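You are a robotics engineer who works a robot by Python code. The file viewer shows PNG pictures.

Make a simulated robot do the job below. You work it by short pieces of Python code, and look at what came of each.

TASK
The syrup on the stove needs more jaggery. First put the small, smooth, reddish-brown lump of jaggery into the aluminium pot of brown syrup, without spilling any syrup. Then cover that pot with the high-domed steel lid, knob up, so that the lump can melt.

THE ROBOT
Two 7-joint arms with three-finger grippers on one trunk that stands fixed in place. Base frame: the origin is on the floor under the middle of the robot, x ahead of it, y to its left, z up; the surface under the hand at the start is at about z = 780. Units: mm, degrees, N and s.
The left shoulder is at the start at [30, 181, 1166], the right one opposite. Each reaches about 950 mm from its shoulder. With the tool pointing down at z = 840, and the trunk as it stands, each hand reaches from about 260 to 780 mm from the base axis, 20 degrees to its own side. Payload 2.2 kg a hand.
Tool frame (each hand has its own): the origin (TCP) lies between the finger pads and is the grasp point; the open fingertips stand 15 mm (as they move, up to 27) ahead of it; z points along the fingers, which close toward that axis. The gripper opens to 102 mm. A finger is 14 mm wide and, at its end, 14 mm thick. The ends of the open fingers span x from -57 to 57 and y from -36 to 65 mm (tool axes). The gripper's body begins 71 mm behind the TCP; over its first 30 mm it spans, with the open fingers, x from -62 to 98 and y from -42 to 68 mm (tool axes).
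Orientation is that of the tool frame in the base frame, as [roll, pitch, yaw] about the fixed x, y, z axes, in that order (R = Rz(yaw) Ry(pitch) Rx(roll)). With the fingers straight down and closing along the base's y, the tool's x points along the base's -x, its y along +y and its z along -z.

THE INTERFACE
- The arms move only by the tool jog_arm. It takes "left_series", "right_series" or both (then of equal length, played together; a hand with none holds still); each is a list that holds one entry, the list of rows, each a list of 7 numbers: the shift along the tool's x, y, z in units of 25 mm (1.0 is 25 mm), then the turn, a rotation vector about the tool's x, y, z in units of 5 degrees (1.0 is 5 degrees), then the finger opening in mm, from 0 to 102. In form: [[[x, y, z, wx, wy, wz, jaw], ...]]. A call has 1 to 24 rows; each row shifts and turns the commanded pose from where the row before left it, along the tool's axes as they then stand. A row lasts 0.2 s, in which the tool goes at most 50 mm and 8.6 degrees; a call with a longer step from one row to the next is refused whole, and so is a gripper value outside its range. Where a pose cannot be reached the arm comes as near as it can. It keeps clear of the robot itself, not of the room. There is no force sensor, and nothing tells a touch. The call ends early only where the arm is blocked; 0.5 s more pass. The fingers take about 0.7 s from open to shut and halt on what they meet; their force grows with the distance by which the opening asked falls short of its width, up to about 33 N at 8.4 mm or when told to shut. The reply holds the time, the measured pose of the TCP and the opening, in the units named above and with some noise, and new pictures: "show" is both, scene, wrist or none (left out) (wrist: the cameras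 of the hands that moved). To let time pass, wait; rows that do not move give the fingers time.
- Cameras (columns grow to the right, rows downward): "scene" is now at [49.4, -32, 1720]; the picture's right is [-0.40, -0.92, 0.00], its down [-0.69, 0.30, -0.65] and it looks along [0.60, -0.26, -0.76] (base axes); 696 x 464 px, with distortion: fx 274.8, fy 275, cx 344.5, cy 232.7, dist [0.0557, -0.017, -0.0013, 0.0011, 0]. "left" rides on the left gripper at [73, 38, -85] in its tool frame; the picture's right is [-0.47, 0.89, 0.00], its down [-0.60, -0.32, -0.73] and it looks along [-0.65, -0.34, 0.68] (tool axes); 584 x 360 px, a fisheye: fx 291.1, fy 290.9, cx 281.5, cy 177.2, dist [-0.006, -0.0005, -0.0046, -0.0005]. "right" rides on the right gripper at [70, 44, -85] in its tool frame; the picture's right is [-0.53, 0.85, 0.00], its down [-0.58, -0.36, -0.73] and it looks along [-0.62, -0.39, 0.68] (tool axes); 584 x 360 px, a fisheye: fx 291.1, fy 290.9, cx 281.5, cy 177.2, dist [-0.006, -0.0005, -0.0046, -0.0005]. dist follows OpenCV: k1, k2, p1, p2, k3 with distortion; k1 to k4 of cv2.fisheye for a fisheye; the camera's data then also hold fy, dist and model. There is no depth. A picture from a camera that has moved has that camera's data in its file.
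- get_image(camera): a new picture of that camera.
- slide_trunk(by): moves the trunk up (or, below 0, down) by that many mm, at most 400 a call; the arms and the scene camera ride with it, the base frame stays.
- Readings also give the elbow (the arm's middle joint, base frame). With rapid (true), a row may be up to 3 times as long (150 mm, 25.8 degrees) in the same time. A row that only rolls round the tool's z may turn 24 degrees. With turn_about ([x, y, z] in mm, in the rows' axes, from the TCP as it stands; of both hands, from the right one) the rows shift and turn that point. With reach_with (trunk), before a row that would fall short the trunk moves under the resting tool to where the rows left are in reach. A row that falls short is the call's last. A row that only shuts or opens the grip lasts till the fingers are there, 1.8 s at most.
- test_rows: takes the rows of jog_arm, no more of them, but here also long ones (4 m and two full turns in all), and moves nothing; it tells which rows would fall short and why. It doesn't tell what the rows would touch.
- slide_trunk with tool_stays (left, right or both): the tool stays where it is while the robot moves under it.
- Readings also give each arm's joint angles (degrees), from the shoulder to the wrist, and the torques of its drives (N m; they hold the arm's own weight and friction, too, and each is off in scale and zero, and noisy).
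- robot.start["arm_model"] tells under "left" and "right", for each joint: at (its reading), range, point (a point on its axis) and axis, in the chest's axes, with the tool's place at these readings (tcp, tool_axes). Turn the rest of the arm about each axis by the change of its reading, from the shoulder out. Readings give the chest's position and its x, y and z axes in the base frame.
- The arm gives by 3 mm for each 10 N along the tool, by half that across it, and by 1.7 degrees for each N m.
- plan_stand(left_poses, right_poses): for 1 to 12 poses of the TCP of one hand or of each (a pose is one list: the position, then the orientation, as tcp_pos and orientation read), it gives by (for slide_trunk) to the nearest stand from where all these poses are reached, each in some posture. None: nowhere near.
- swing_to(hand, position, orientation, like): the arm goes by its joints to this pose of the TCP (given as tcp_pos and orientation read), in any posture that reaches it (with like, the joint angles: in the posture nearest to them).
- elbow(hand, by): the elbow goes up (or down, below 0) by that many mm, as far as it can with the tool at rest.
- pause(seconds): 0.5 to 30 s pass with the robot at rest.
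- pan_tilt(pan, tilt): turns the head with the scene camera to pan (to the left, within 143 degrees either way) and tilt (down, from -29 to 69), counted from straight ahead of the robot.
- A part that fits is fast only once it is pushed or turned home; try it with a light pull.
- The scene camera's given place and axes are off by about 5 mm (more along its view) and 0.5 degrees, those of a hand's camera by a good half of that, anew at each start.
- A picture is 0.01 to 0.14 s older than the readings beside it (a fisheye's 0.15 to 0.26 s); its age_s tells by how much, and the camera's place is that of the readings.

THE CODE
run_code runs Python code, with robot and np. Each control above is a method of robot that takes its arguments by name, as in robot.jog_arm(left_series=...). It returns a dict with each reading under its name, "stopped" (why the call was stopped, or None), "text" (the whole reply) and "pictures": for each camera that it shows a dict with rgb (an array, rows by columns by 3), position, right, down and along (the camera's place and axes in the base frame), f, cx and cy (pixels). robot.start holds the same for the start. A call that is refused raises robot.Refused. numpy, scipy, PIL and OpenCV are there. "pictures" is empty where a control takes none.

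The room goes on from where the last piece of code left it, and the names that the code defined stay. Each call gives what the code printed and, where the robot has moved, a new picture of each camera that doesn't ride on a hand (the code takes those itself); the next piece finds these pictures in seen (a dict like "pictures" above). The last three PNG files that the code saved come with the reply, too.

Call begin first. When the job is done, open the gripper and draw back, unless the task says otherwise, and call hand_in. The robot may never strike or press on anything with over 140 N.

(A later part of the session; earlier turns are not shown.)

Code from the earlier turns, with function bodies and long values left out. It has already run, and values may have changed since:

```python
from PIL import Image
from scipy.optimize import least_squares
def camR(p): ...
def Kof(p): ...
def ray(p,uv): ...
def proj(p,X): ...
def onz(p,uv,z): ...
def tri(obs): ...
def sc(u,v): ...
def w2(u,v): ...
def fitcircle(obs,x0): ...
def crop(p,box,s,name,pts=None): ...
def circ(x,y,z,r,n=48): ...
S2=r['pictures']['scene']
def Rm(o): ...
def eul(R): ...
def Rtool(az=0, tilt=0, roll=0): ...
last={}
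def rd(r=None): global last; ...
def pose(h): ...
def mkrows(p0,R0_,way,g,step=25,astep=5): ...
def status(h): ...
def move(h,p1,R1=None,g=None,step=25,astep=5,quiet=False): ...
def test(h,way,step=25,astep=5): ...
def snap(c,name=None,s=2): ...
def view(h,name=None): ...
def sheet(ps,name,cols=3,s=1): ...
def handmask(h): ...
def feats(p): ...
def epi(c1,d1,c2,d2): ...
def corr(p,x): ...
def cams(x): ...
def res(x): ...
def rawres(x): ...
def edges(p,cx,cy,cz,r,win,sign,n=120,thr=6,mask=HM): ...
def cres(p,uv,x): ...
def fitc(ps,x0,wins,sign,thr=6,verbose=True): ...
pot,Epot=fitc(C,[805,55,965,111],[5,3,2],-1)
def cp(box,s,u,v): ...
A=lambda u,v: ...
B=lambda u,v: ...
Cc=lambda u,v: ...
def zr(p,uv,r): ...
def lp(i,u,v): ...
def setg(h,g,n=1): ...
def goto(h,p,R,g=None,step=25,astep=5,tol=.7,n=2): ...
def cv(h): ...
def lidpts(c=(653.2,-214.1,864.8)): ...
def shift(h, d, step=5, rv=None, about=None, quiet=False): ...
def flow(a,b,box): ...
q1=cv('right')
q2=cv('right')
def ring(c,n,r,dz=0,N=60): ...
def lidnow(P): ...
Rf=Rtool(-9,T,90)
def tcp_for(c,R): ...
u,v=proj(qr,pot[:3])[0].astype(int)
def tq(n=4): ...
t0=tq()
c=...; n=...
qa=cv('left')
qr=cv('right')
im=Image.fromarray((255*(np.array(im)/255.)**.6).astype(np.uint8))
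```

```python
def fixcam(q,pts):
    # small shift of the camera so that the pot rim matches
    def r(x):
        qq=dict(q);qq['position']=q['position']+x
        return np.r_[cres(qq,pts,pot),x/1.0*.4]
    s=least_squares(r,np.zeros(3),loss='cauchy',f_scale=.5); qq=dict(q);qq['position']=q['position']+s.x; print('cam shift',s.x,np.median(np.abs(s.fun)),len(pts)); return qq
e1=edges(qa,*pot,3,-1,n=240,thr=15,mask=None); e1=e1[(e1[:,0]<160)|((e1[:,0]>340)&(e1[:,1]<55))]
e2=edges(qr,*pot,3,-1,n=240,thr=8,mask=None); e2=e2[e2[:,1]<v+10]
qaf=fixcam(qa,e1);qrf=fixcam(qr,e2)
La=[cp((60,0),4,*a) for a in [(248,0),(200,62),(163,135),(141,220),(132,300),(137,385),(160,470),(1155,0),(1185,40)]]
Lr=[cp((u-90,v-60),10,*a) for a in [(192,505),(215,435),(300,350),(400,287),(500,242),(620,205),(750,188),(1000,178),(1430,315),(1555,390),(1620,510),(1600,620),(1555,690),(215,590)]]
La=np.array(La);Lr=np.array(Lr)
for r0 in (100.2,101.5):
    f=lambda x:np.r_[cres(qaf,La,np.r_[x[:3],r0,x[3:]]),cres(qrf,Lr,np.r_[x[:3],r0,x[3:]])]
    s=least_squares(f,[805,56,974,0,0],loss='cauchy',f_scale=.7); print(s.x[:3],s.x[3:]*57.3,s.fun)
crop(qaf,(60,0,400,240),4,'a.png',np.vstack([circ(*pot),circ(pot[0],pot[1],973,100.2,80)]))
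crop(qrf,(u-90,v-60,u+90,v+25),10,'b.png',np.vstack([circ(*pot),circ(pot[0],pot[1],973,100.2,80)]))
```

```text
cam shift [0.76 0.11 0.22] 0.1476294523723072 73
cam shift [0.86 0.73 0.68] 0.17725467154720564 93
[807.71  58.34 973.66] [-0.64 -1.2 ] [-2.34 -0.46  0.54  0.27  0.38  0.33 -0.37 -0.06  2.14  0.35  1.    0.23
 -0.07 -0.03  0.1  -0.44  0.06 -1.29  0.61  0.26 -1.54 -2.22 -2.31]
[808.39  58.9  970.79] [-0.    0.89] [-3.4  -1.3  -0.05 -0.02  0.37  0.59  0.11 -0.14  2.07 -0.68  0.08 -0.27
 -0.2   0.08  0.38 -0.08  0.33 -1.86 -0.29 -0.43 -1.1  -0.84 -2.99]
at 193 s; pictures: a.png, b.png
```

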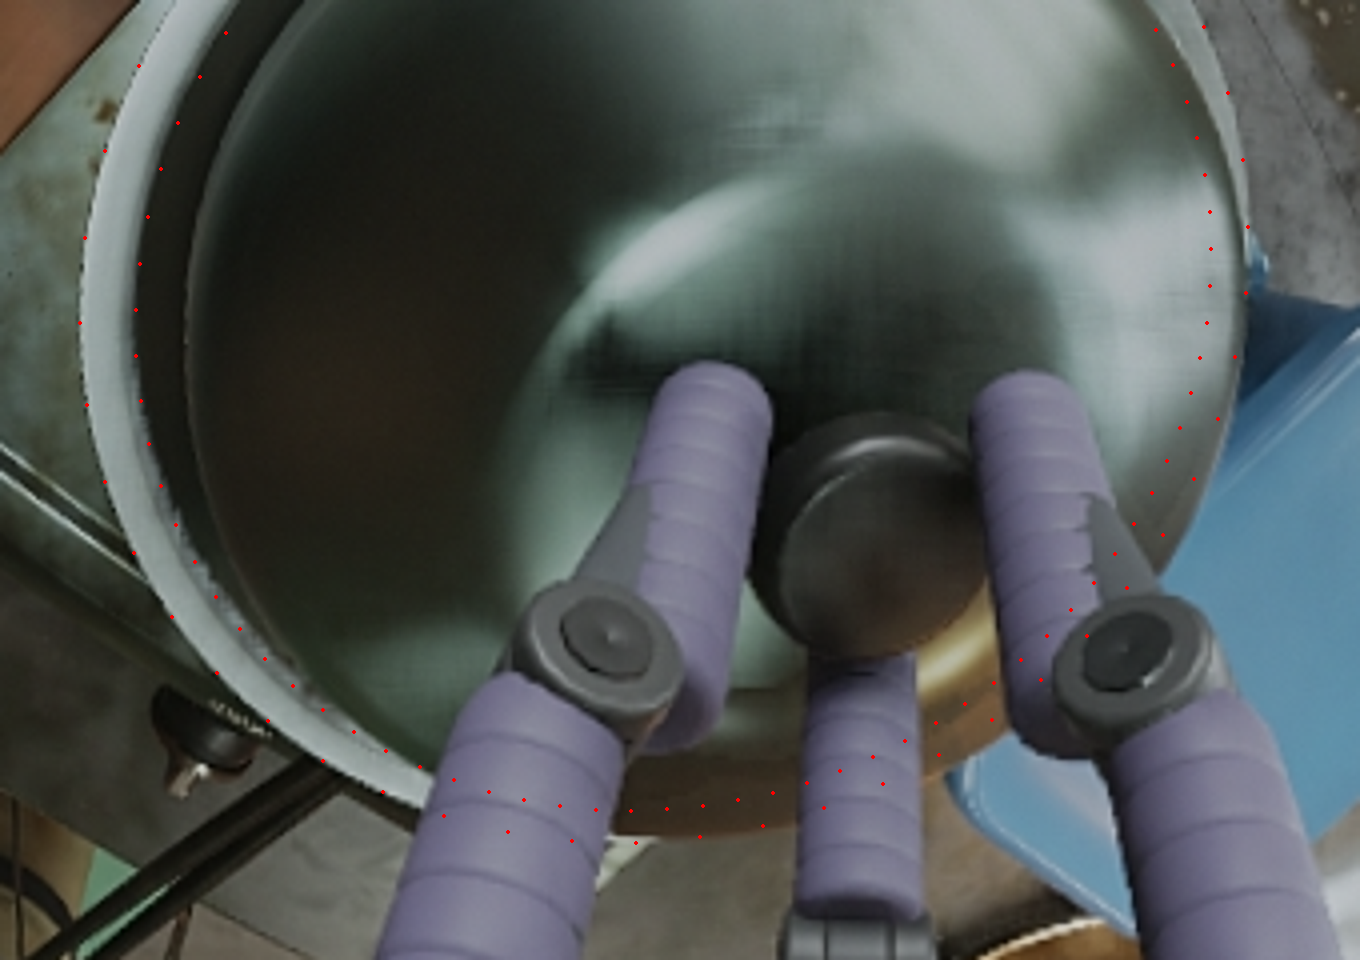

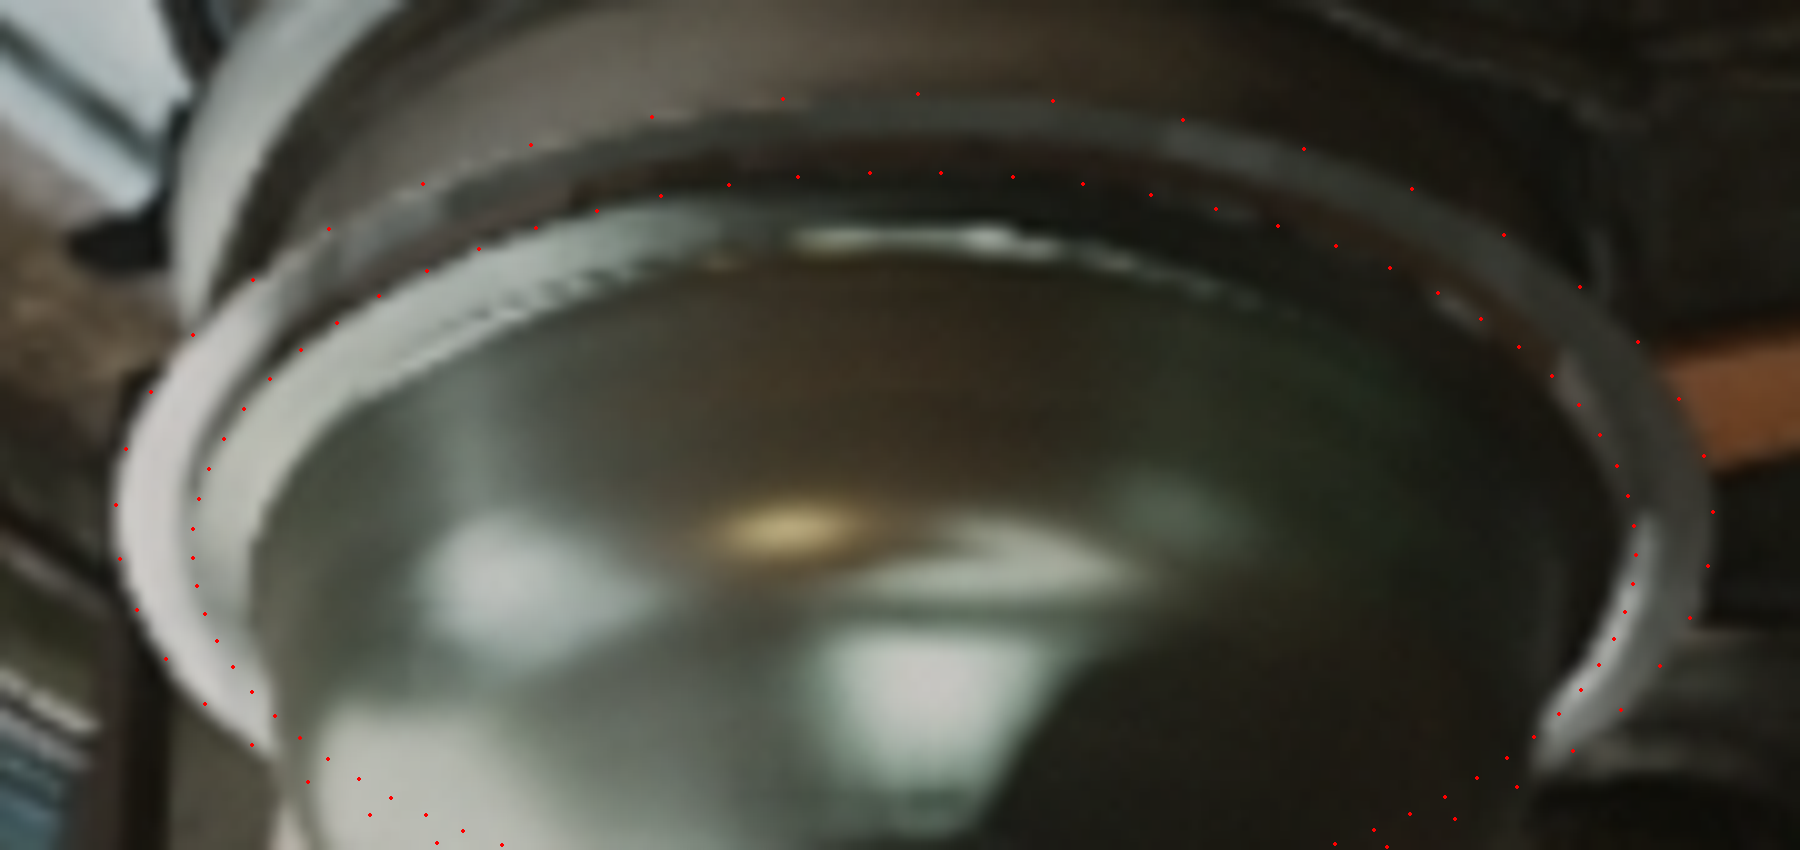

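```python
shift('left',[0,0,6],step=1.5,quiet=True)
shift('left',[-1.3,-1.7,0],step=1,quiet=True)
shift('left',[0,0,-2],step=1,quiet=True)
dz=4
t=tq(3); print(dz,lidnow(pose('left'))[0],t-t0,last['left_grip_width'])
for i in range(7):
    shift('left',[0,0,-1.5],step=.75,quiet=True); dz-=1.5
    t=tq(3); c,n=lidnow(pose('left')); print(dz,c,t-t0,last['left_grip_width'],last['left_orientation'])
    if (t-t0)[1]+(t-t0)[2]+(t-t0)[3]>8: break
qa=cv('left');qr=cv('right')
e1=edges(qa,*pot,3,-1,n=240,thr=15,mask=None); e1=e1[(e1[:,0]<160)|((e1[:,0]>340)&(e1[:,1]<55))]
e2=edges(qr,*pot,3,-1,n=240,thr=8,mask=None); e2=e2[e2[:,1]<v+10]
qaf=fixcam(qa,e1);qrf=fixcam(qr,e2)
crop(qaf,(60,0,400,240),4,'a.png',np.vstack([circ(*pot),circ(pot[0],pot[1],973,100.2,80)]))
crop(qrf,(u-90,v-60,u+90,v+25),10,'b.png',np.vstack([circ(*pot),circ(pot[0],pot[1],973,100.2,80)]))
```

```text
4 [804.4   54.3  975.68] [ 0.36  0.32  0.32 -0.22  0.05 -0.03  0.01] 25.8
2.5 [802.6   54.5  973.88] [ 0.07 -0.16  0.74 -0.48  0.01 -0.03  0.03] 25.8 [158.1, -0.1, 81.1]
1.0 [803.03  54.8  973.59] [ 0.54  2.84  1.97  0.35  0.1  -0.37 -0.03] 25.8 [158.0, 0.0, 80.9]
-0.5 [803.46  54.84 973.5 ] [ 1.61  3.27  2.15  0.51 -0.22 -0.28  0.08] 25.8 [157.8, 0.0, 80.9]
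-2.0 [804.59  54.71 972.6 ] [ 3.09  4.41  3.37  1.21 -0.24 -0.32  0.02] 25.8 [157.8, -0.1, 81.0]
cam shift [-0.15  0.05  1.43] 0.15163267738139774 73
cam shift [1.54 0.57 0.94] 0.20475726974046463 93
at 213 s; pictures: scene, a.png, b.png
```

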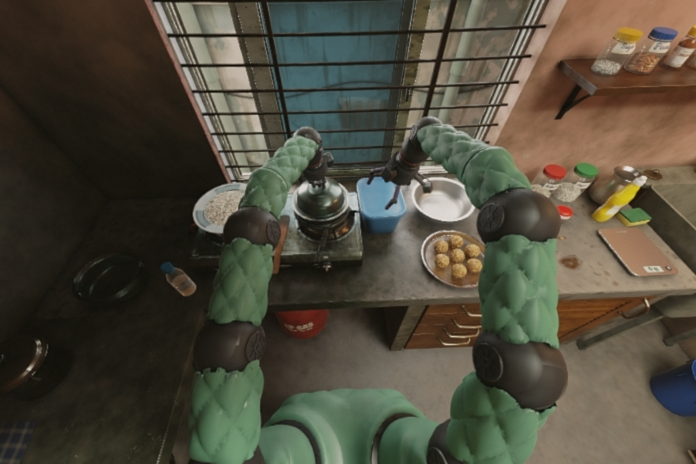

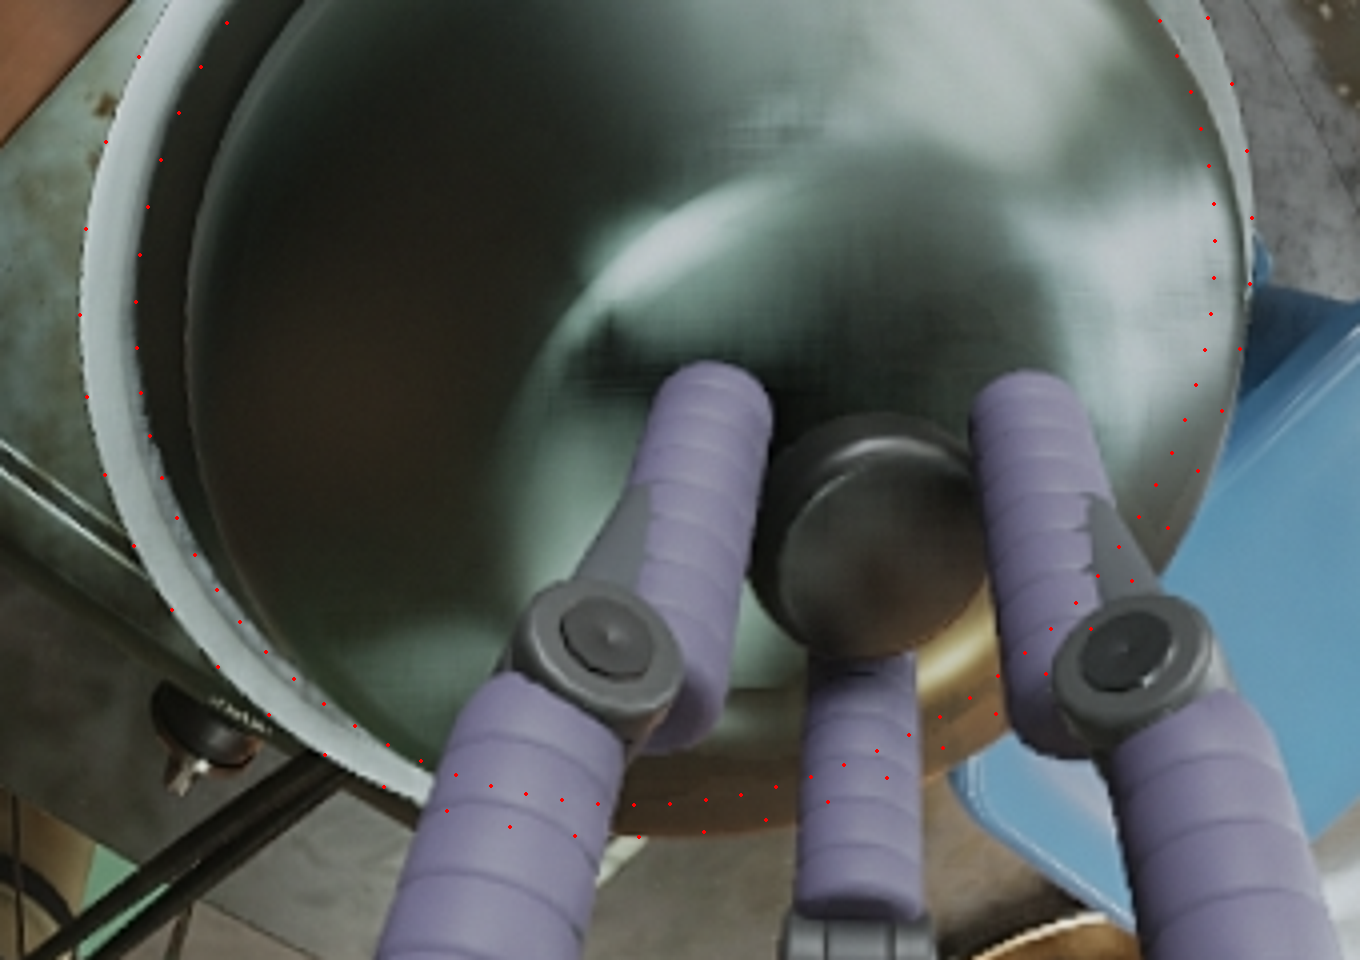

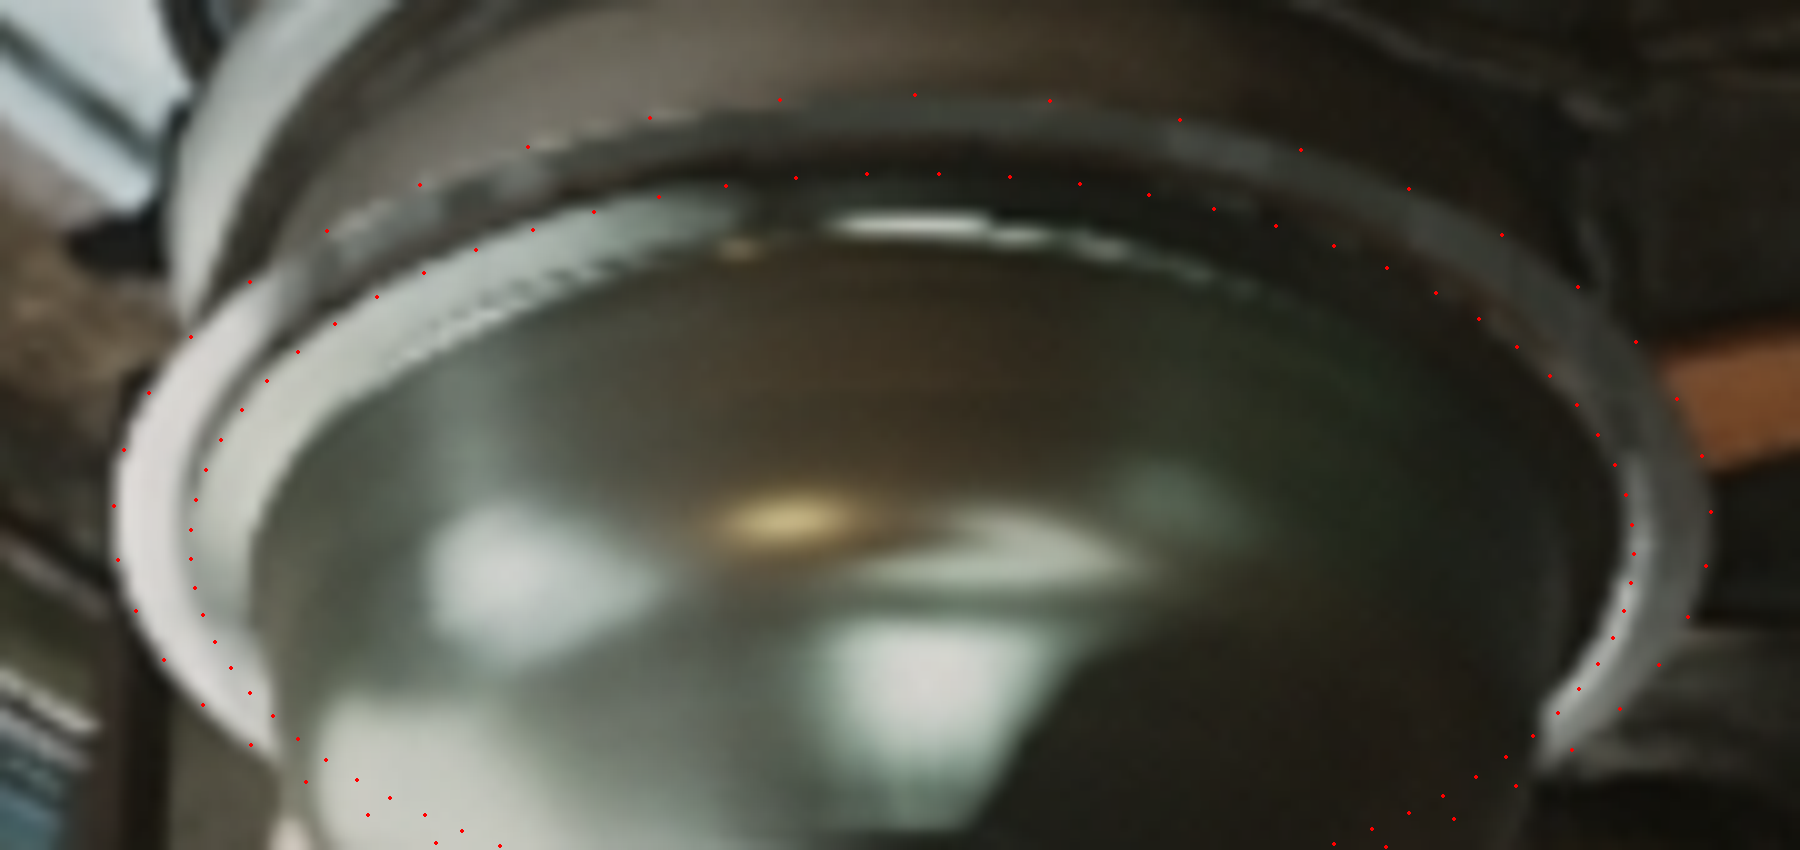

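```python
shift('left',[0,0,2],step=1,quiet=True)
setg('left',26,2); setg('left',34,2); setg('left',48,2)
qa=cv('left');qr=cv('right')
crop(qa,(60,0,400,240),4,'a.png')
shift('left',list(-Rf[:,2]*25+[0,0,5]),step=4)
shift('left',list(-Rf[:,2]*45),step=10)
qa2=cv('left');qr2=cv('right')
crop(qa2,(60,0,400,240),4,'b.png',np.vstack([circ(*pot),circ(pot[0],pot[1],973,100.2,80)]))
crop(qr2,(u-110,v-70,u+110,v+100),7,'c.png')
```

```text
grip 26.0
grip 31.9
grip 45.5
left [ 791.3   57.4 1093.5] [157.8  -0.3  81.1] grip 45.5 q [-12.8, 59.9, 1.6, 43.7, -23.7, 57.9, -80.5] elb [363.2, 163.6, 1335.6] chest 1167.0 stop None
  tq [-9.43, -25.78, -16.46, -7.92, -0.09, -0.66, -0.1]
left [ 775.1   60.4 1135.7] [157.8  -0.3  81.1] grip 45.5 q [-14.0, 54.6, 1.8, 47.3, -23.7, 59.8, -79.9] elb [349.1, 170.4, 1363.5] chest 1167.0 stop None
  tq [-9.42, -25.73, -15.66, -8.04, -0.03, -0.61, -0.19]
at 228 s; pictures: scene, a.png, b.png, c.png
```

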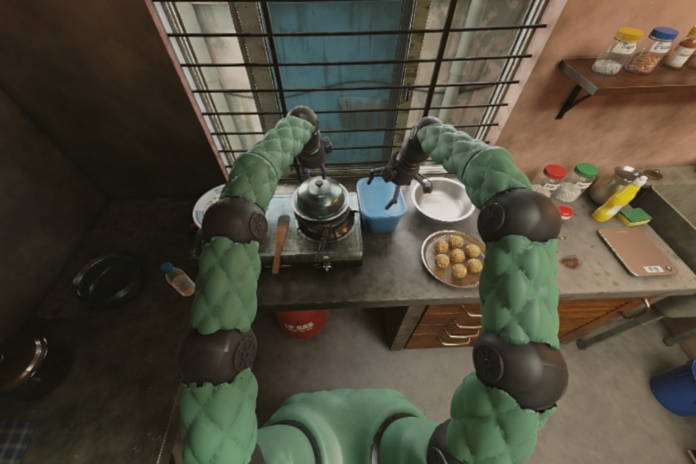

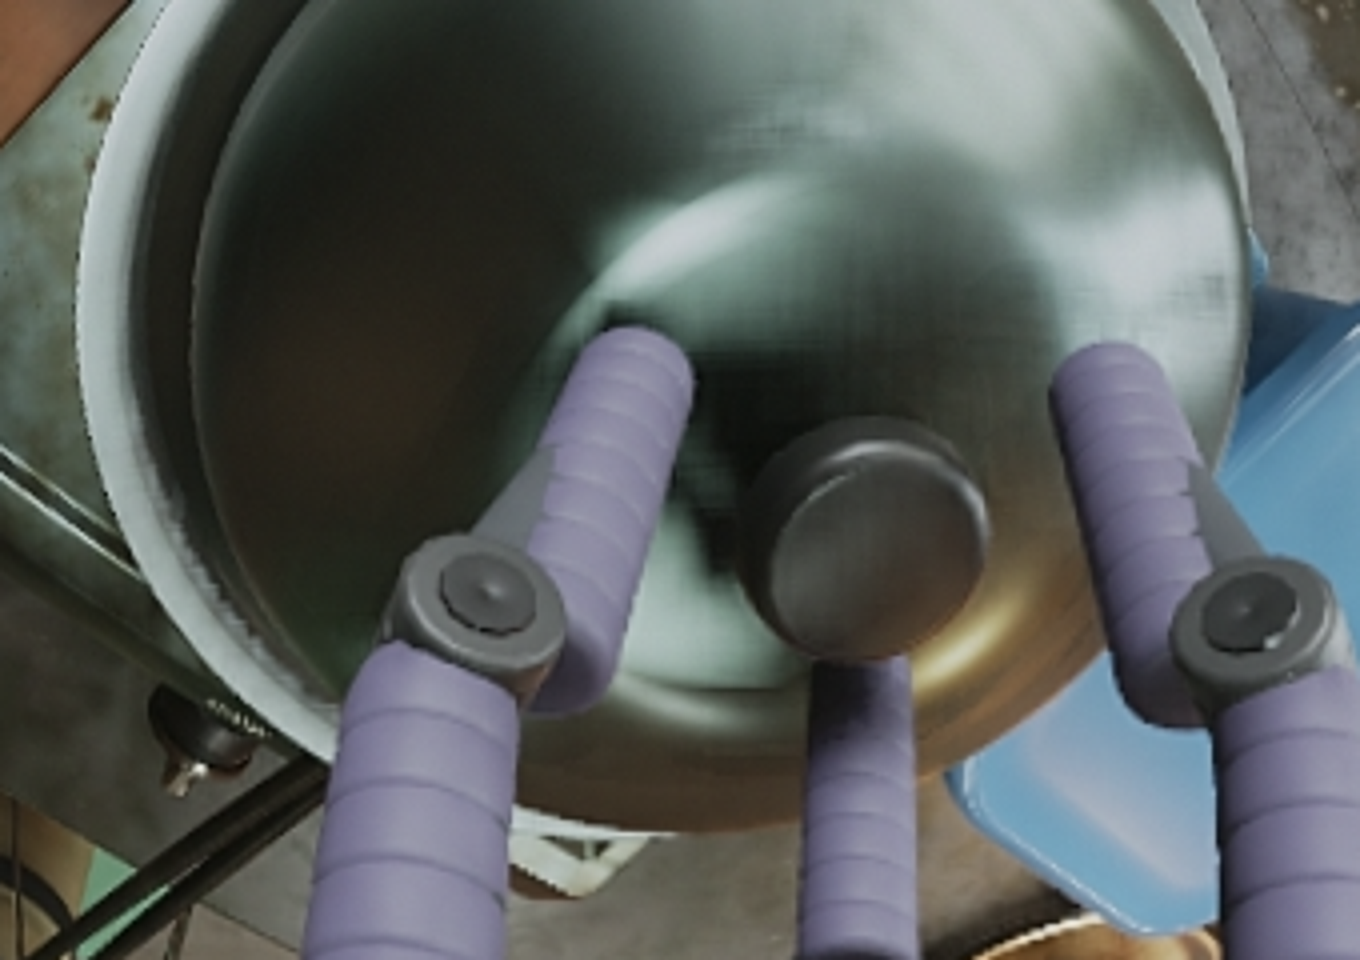

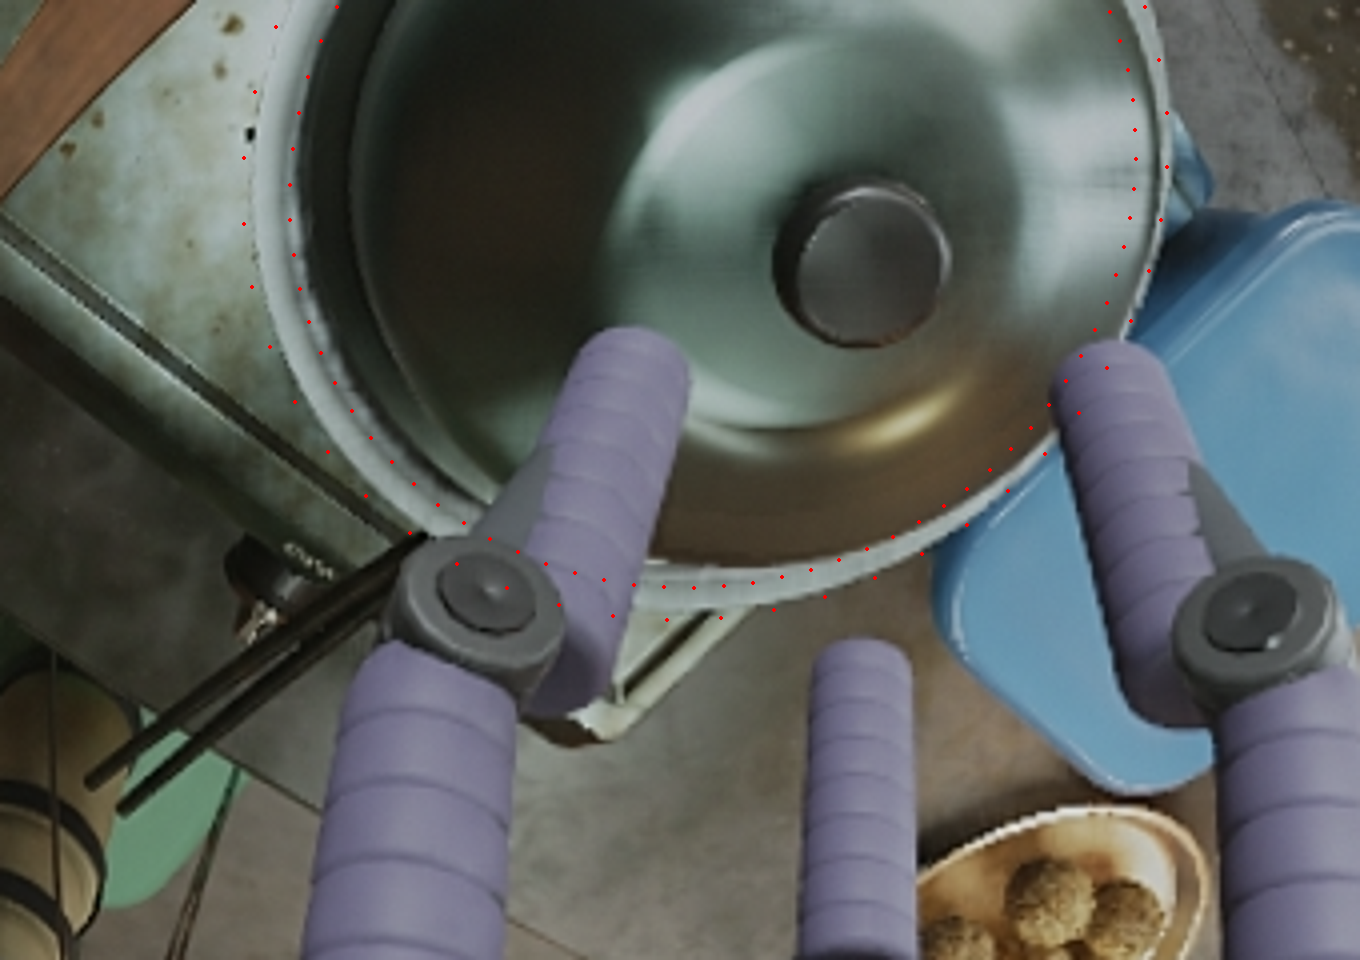

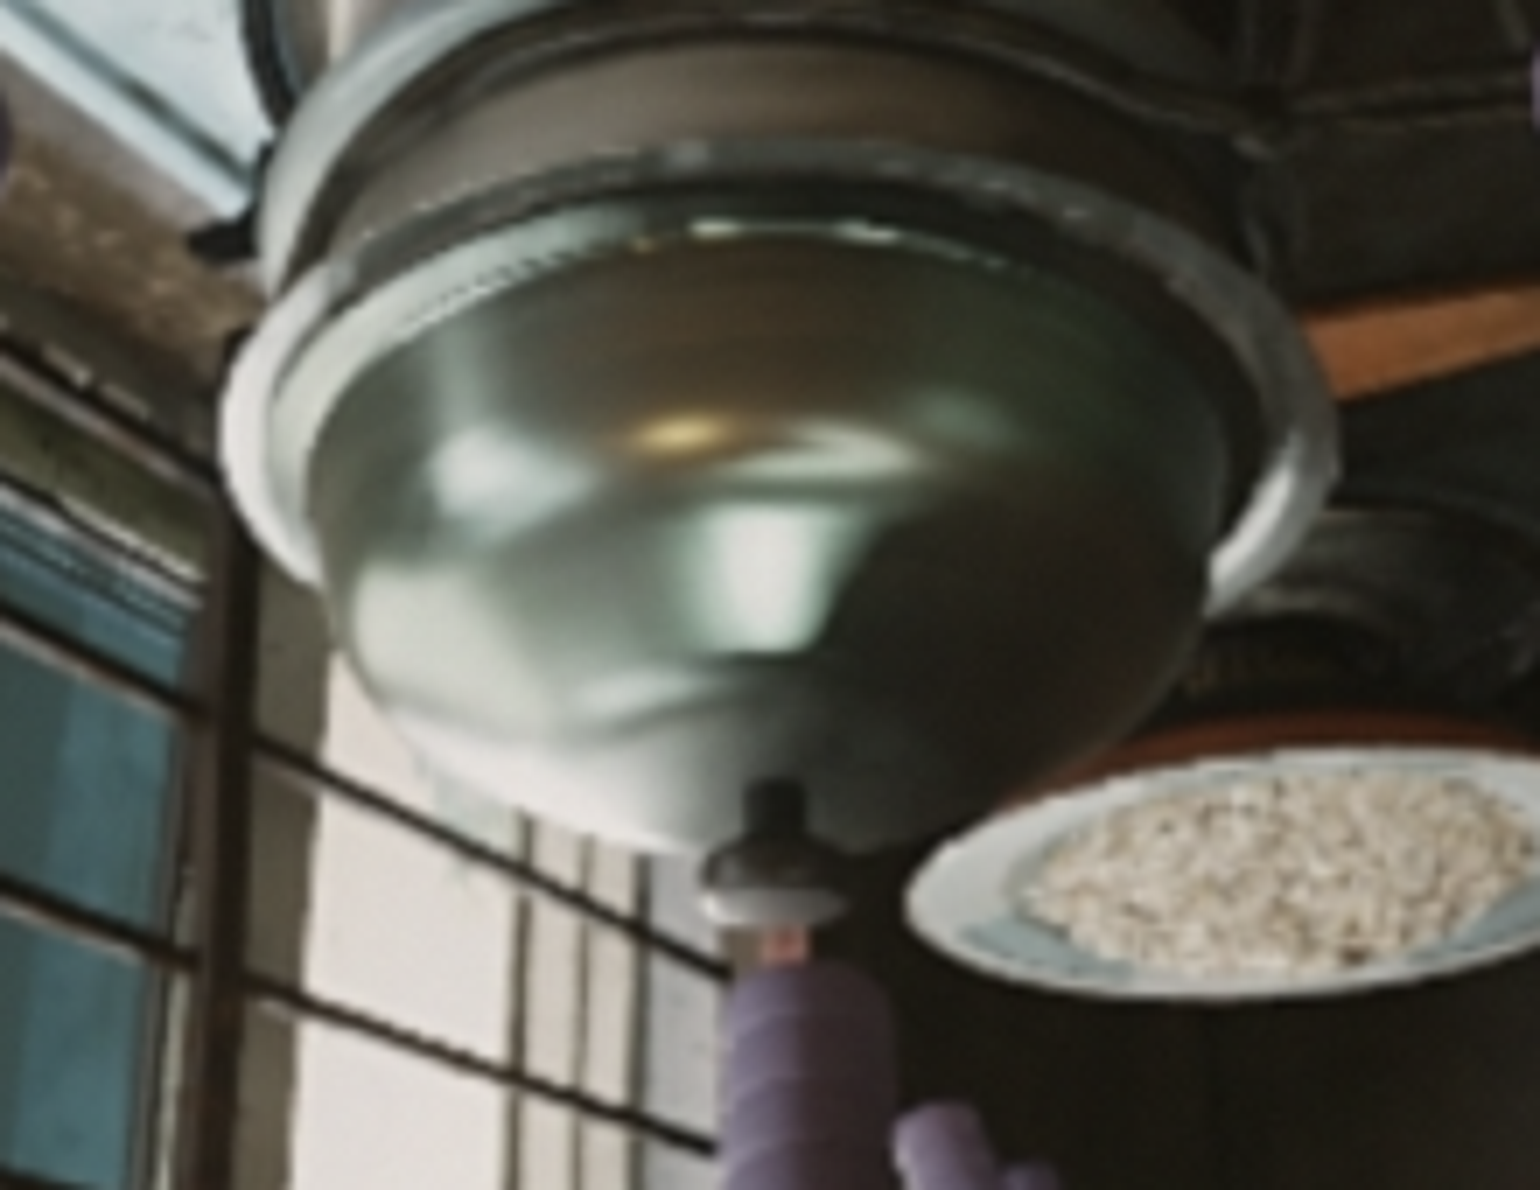

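```python
move('left',[765,60,1190],Rtool(-9,26,90),g=100,step=20)
print(test('left',[([775,60,1190],Rtool(-9,30,148))]))
move('left',[775,60,1190],Rtool(-9,30,148),astep=7)
f1=cv('left')
move('left',[680,160,1190],Rtool(-9,10,60),astep=7)
move('left',[660,230,1150],Rtool(-15,5,0),astep=7)
f2=cv('left')
f3=cv('right')
O2=np.vstack([circ(*pot),circ(pot[0],pot[1],972,100.2,60),circ(pot[0],pot[1],972+82.8,13,12)])
for f,n in ((f1,'a.png'),(f2,'b.png')):
    a,b=proj(f,[[pot[0],pot[1],985]])[0].astype(int); crop(f,(a-110,max(b-105,0),a+110,b+105),6,n,O2)
```

```text
left [ 763.4   59.6 1190.4] [154.5   0.2  80.9] grip 97.3 q [-15.7, 48.7, 1.9, 50.7, -23.9, 59.2, -79.0] elb [329.3, 177.4, 1396.4] chest 1167.0 stop None
  err [-1.6 -0.4  0.4] [-0.12  0.53 -0.1 ]
every row is in reach
left [ 776.    60.1 1189.4] [163.1 -25.   26.7] grip 97.3 q [-15.5, 47.9, 1.9, 53.6, -25.9, 53.1, -135.5] elb [325.9, 176.9, 1401.7] chest 1167.0 stop None
  err [ 1.   0.1 -0.6] [ 0.05  0.12 -0.06]
left [ 679.5  159.5 1190. ] [171.    5.3 110.6] grip 97.3 q [-9.3, 37.0, 4.7, 60.3, -20.7, 71.4, -56.0] elb [291.6, 229.5, 1430.9] chest 1167.0 stop None
  err [-0.5 -0.5  0. ] [-0.19 -0.41  0.01]
left [ 659.1  230.9 1150.3] [179.8   4.5 165.2] grip 97.3 q [-2.2, 35.2, 7.2, 61.7, -20.2, 72.8, -7.9] elb [290.2, 265.2, 1420.3] chest 1167.5 stop None
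  err [-0.9  0.9  0.3] [0.32 0.43 0.22]
at 239 s; pictures: scene, a.png, b.png
```

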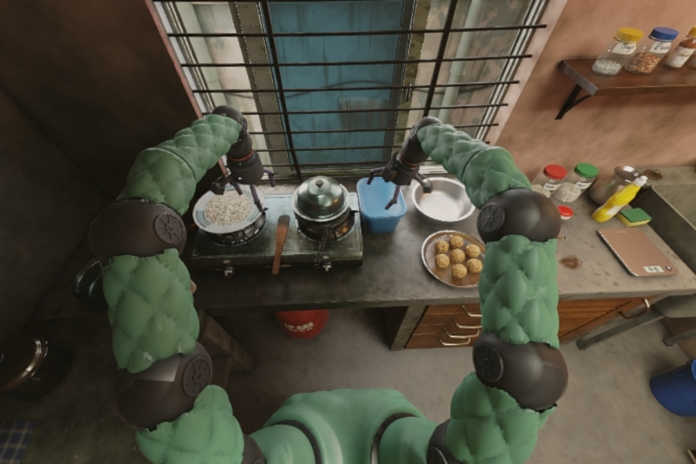

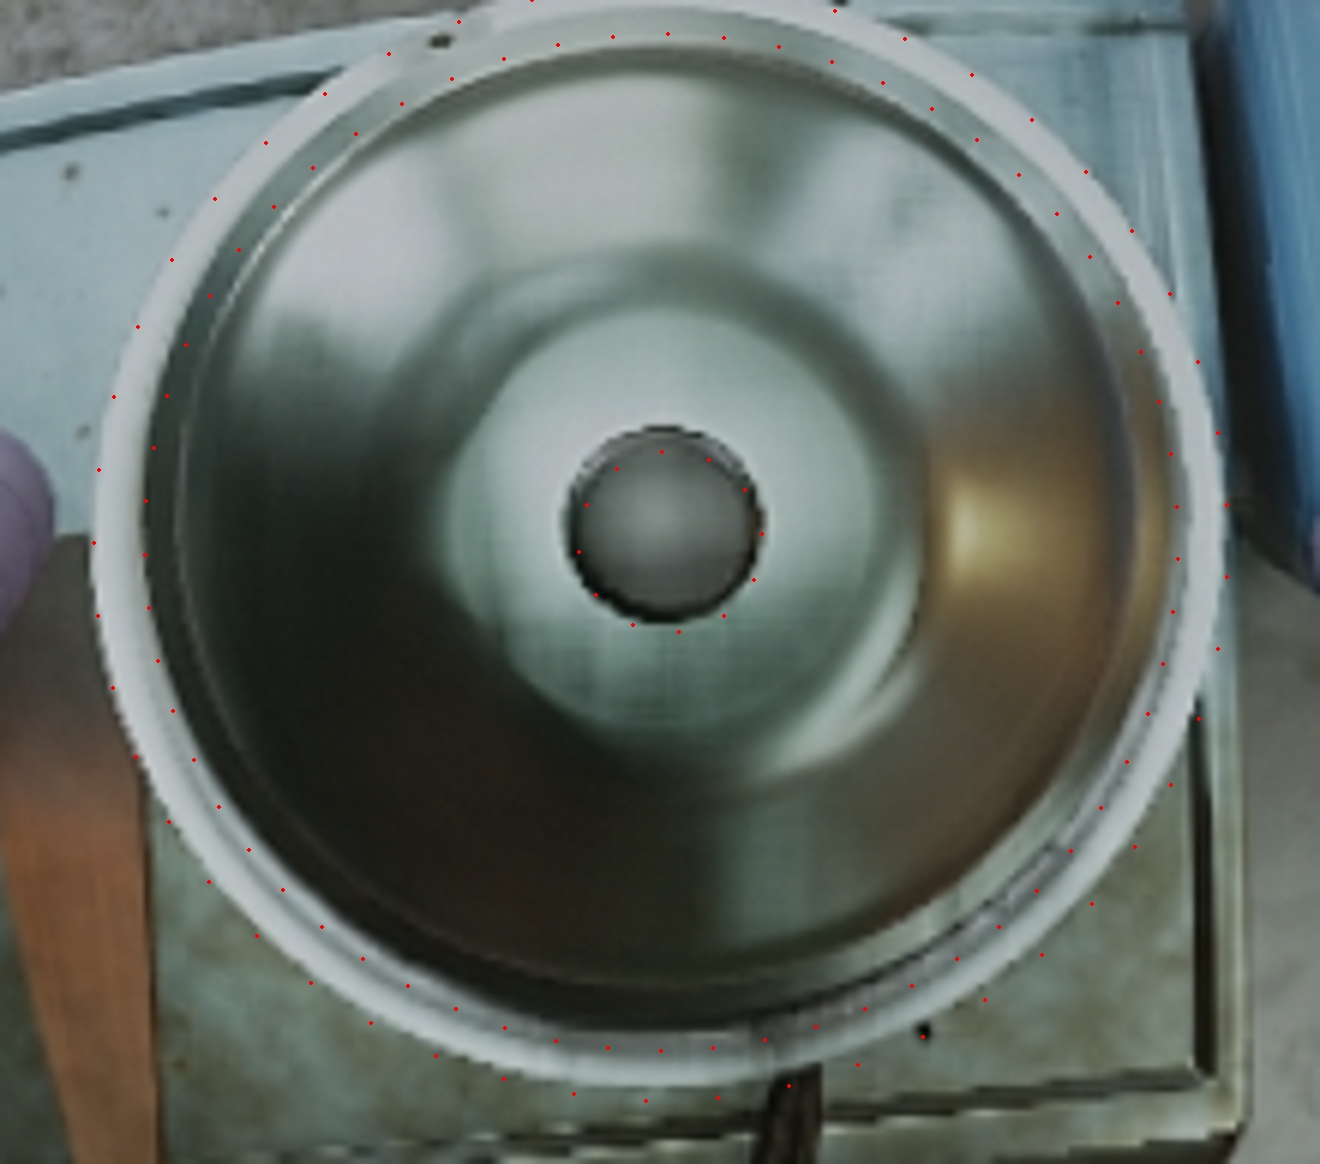

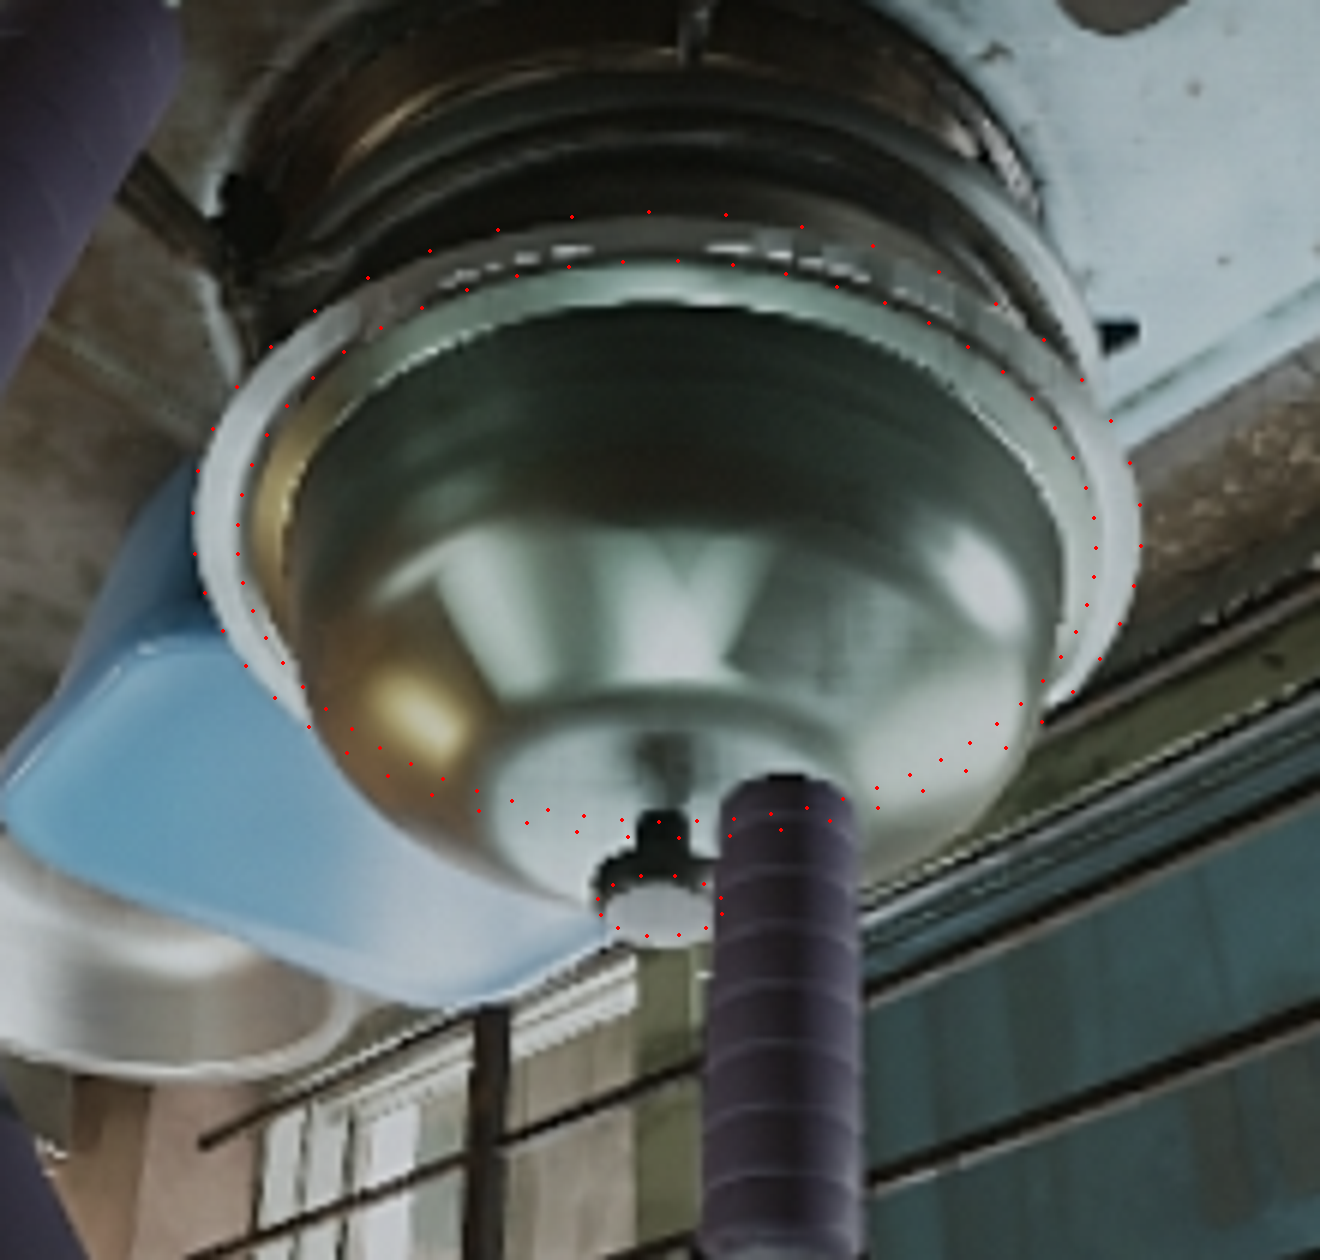

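```python
move('left',[600,280,1250],Rtool(0,0),g=100,step=30)
move('right',[560,-250,1200],Rtool(30,5),step=30)
move('right',[520,-330,1270],Rtool(0,0),step=30)
rd(robot.pause(seconds=8))
S9=snap('scene')
a=np.vstack([S2['rgb'][165:310,185:530],S9['rgb'][165:310,185:530]])
Image.fromarray(a).resize((a.shape[1]*5,a.shape[0]*5),Image.BICUBIC).save('a.png')
f=cv('left'); crop(f,(0,0,584,360),2,'b.png')
```

```text
left [ 599.8  282.2 1251.3] [-180.     0.4  179.9] grip 97.3 q [-1.3, 27.8, 3.1, 61.5, -20.0, 87.7, 1.9] elb [245.5, 284.6, 1456.6] chest 1167.5 stop None
  err [-0.2  2.2  1.3] [-0.  -0.4 -0.1]
right [ 557.4 -249.8 1202.1] [-179.8    4.7 -150.1] grip 99.9 q [-2.0, 12.2, 16.7, 76.3, -18.8, 71.9, -23.3] elb [192.2, -289.3, 1481.2] chest 1167.3 stop None
  err [-2.6  0.2  2.1] [-0.32  0.16 -0.12]
right [ 520.4 -331.9 1268.8] [180.    0.1 179.8] grip 99.9 q [3.2, 10.2, 11.6, 71.1, -20.1, 85.9, -1.9] elb [166.1, -306.5, 1489.3] chest 1167.3 stop None
  err [ 0.4 -1.9 -1.2] [-0.  -0.1 -0.2]
at 256 s; pictures: scene, a.png, b.png
```

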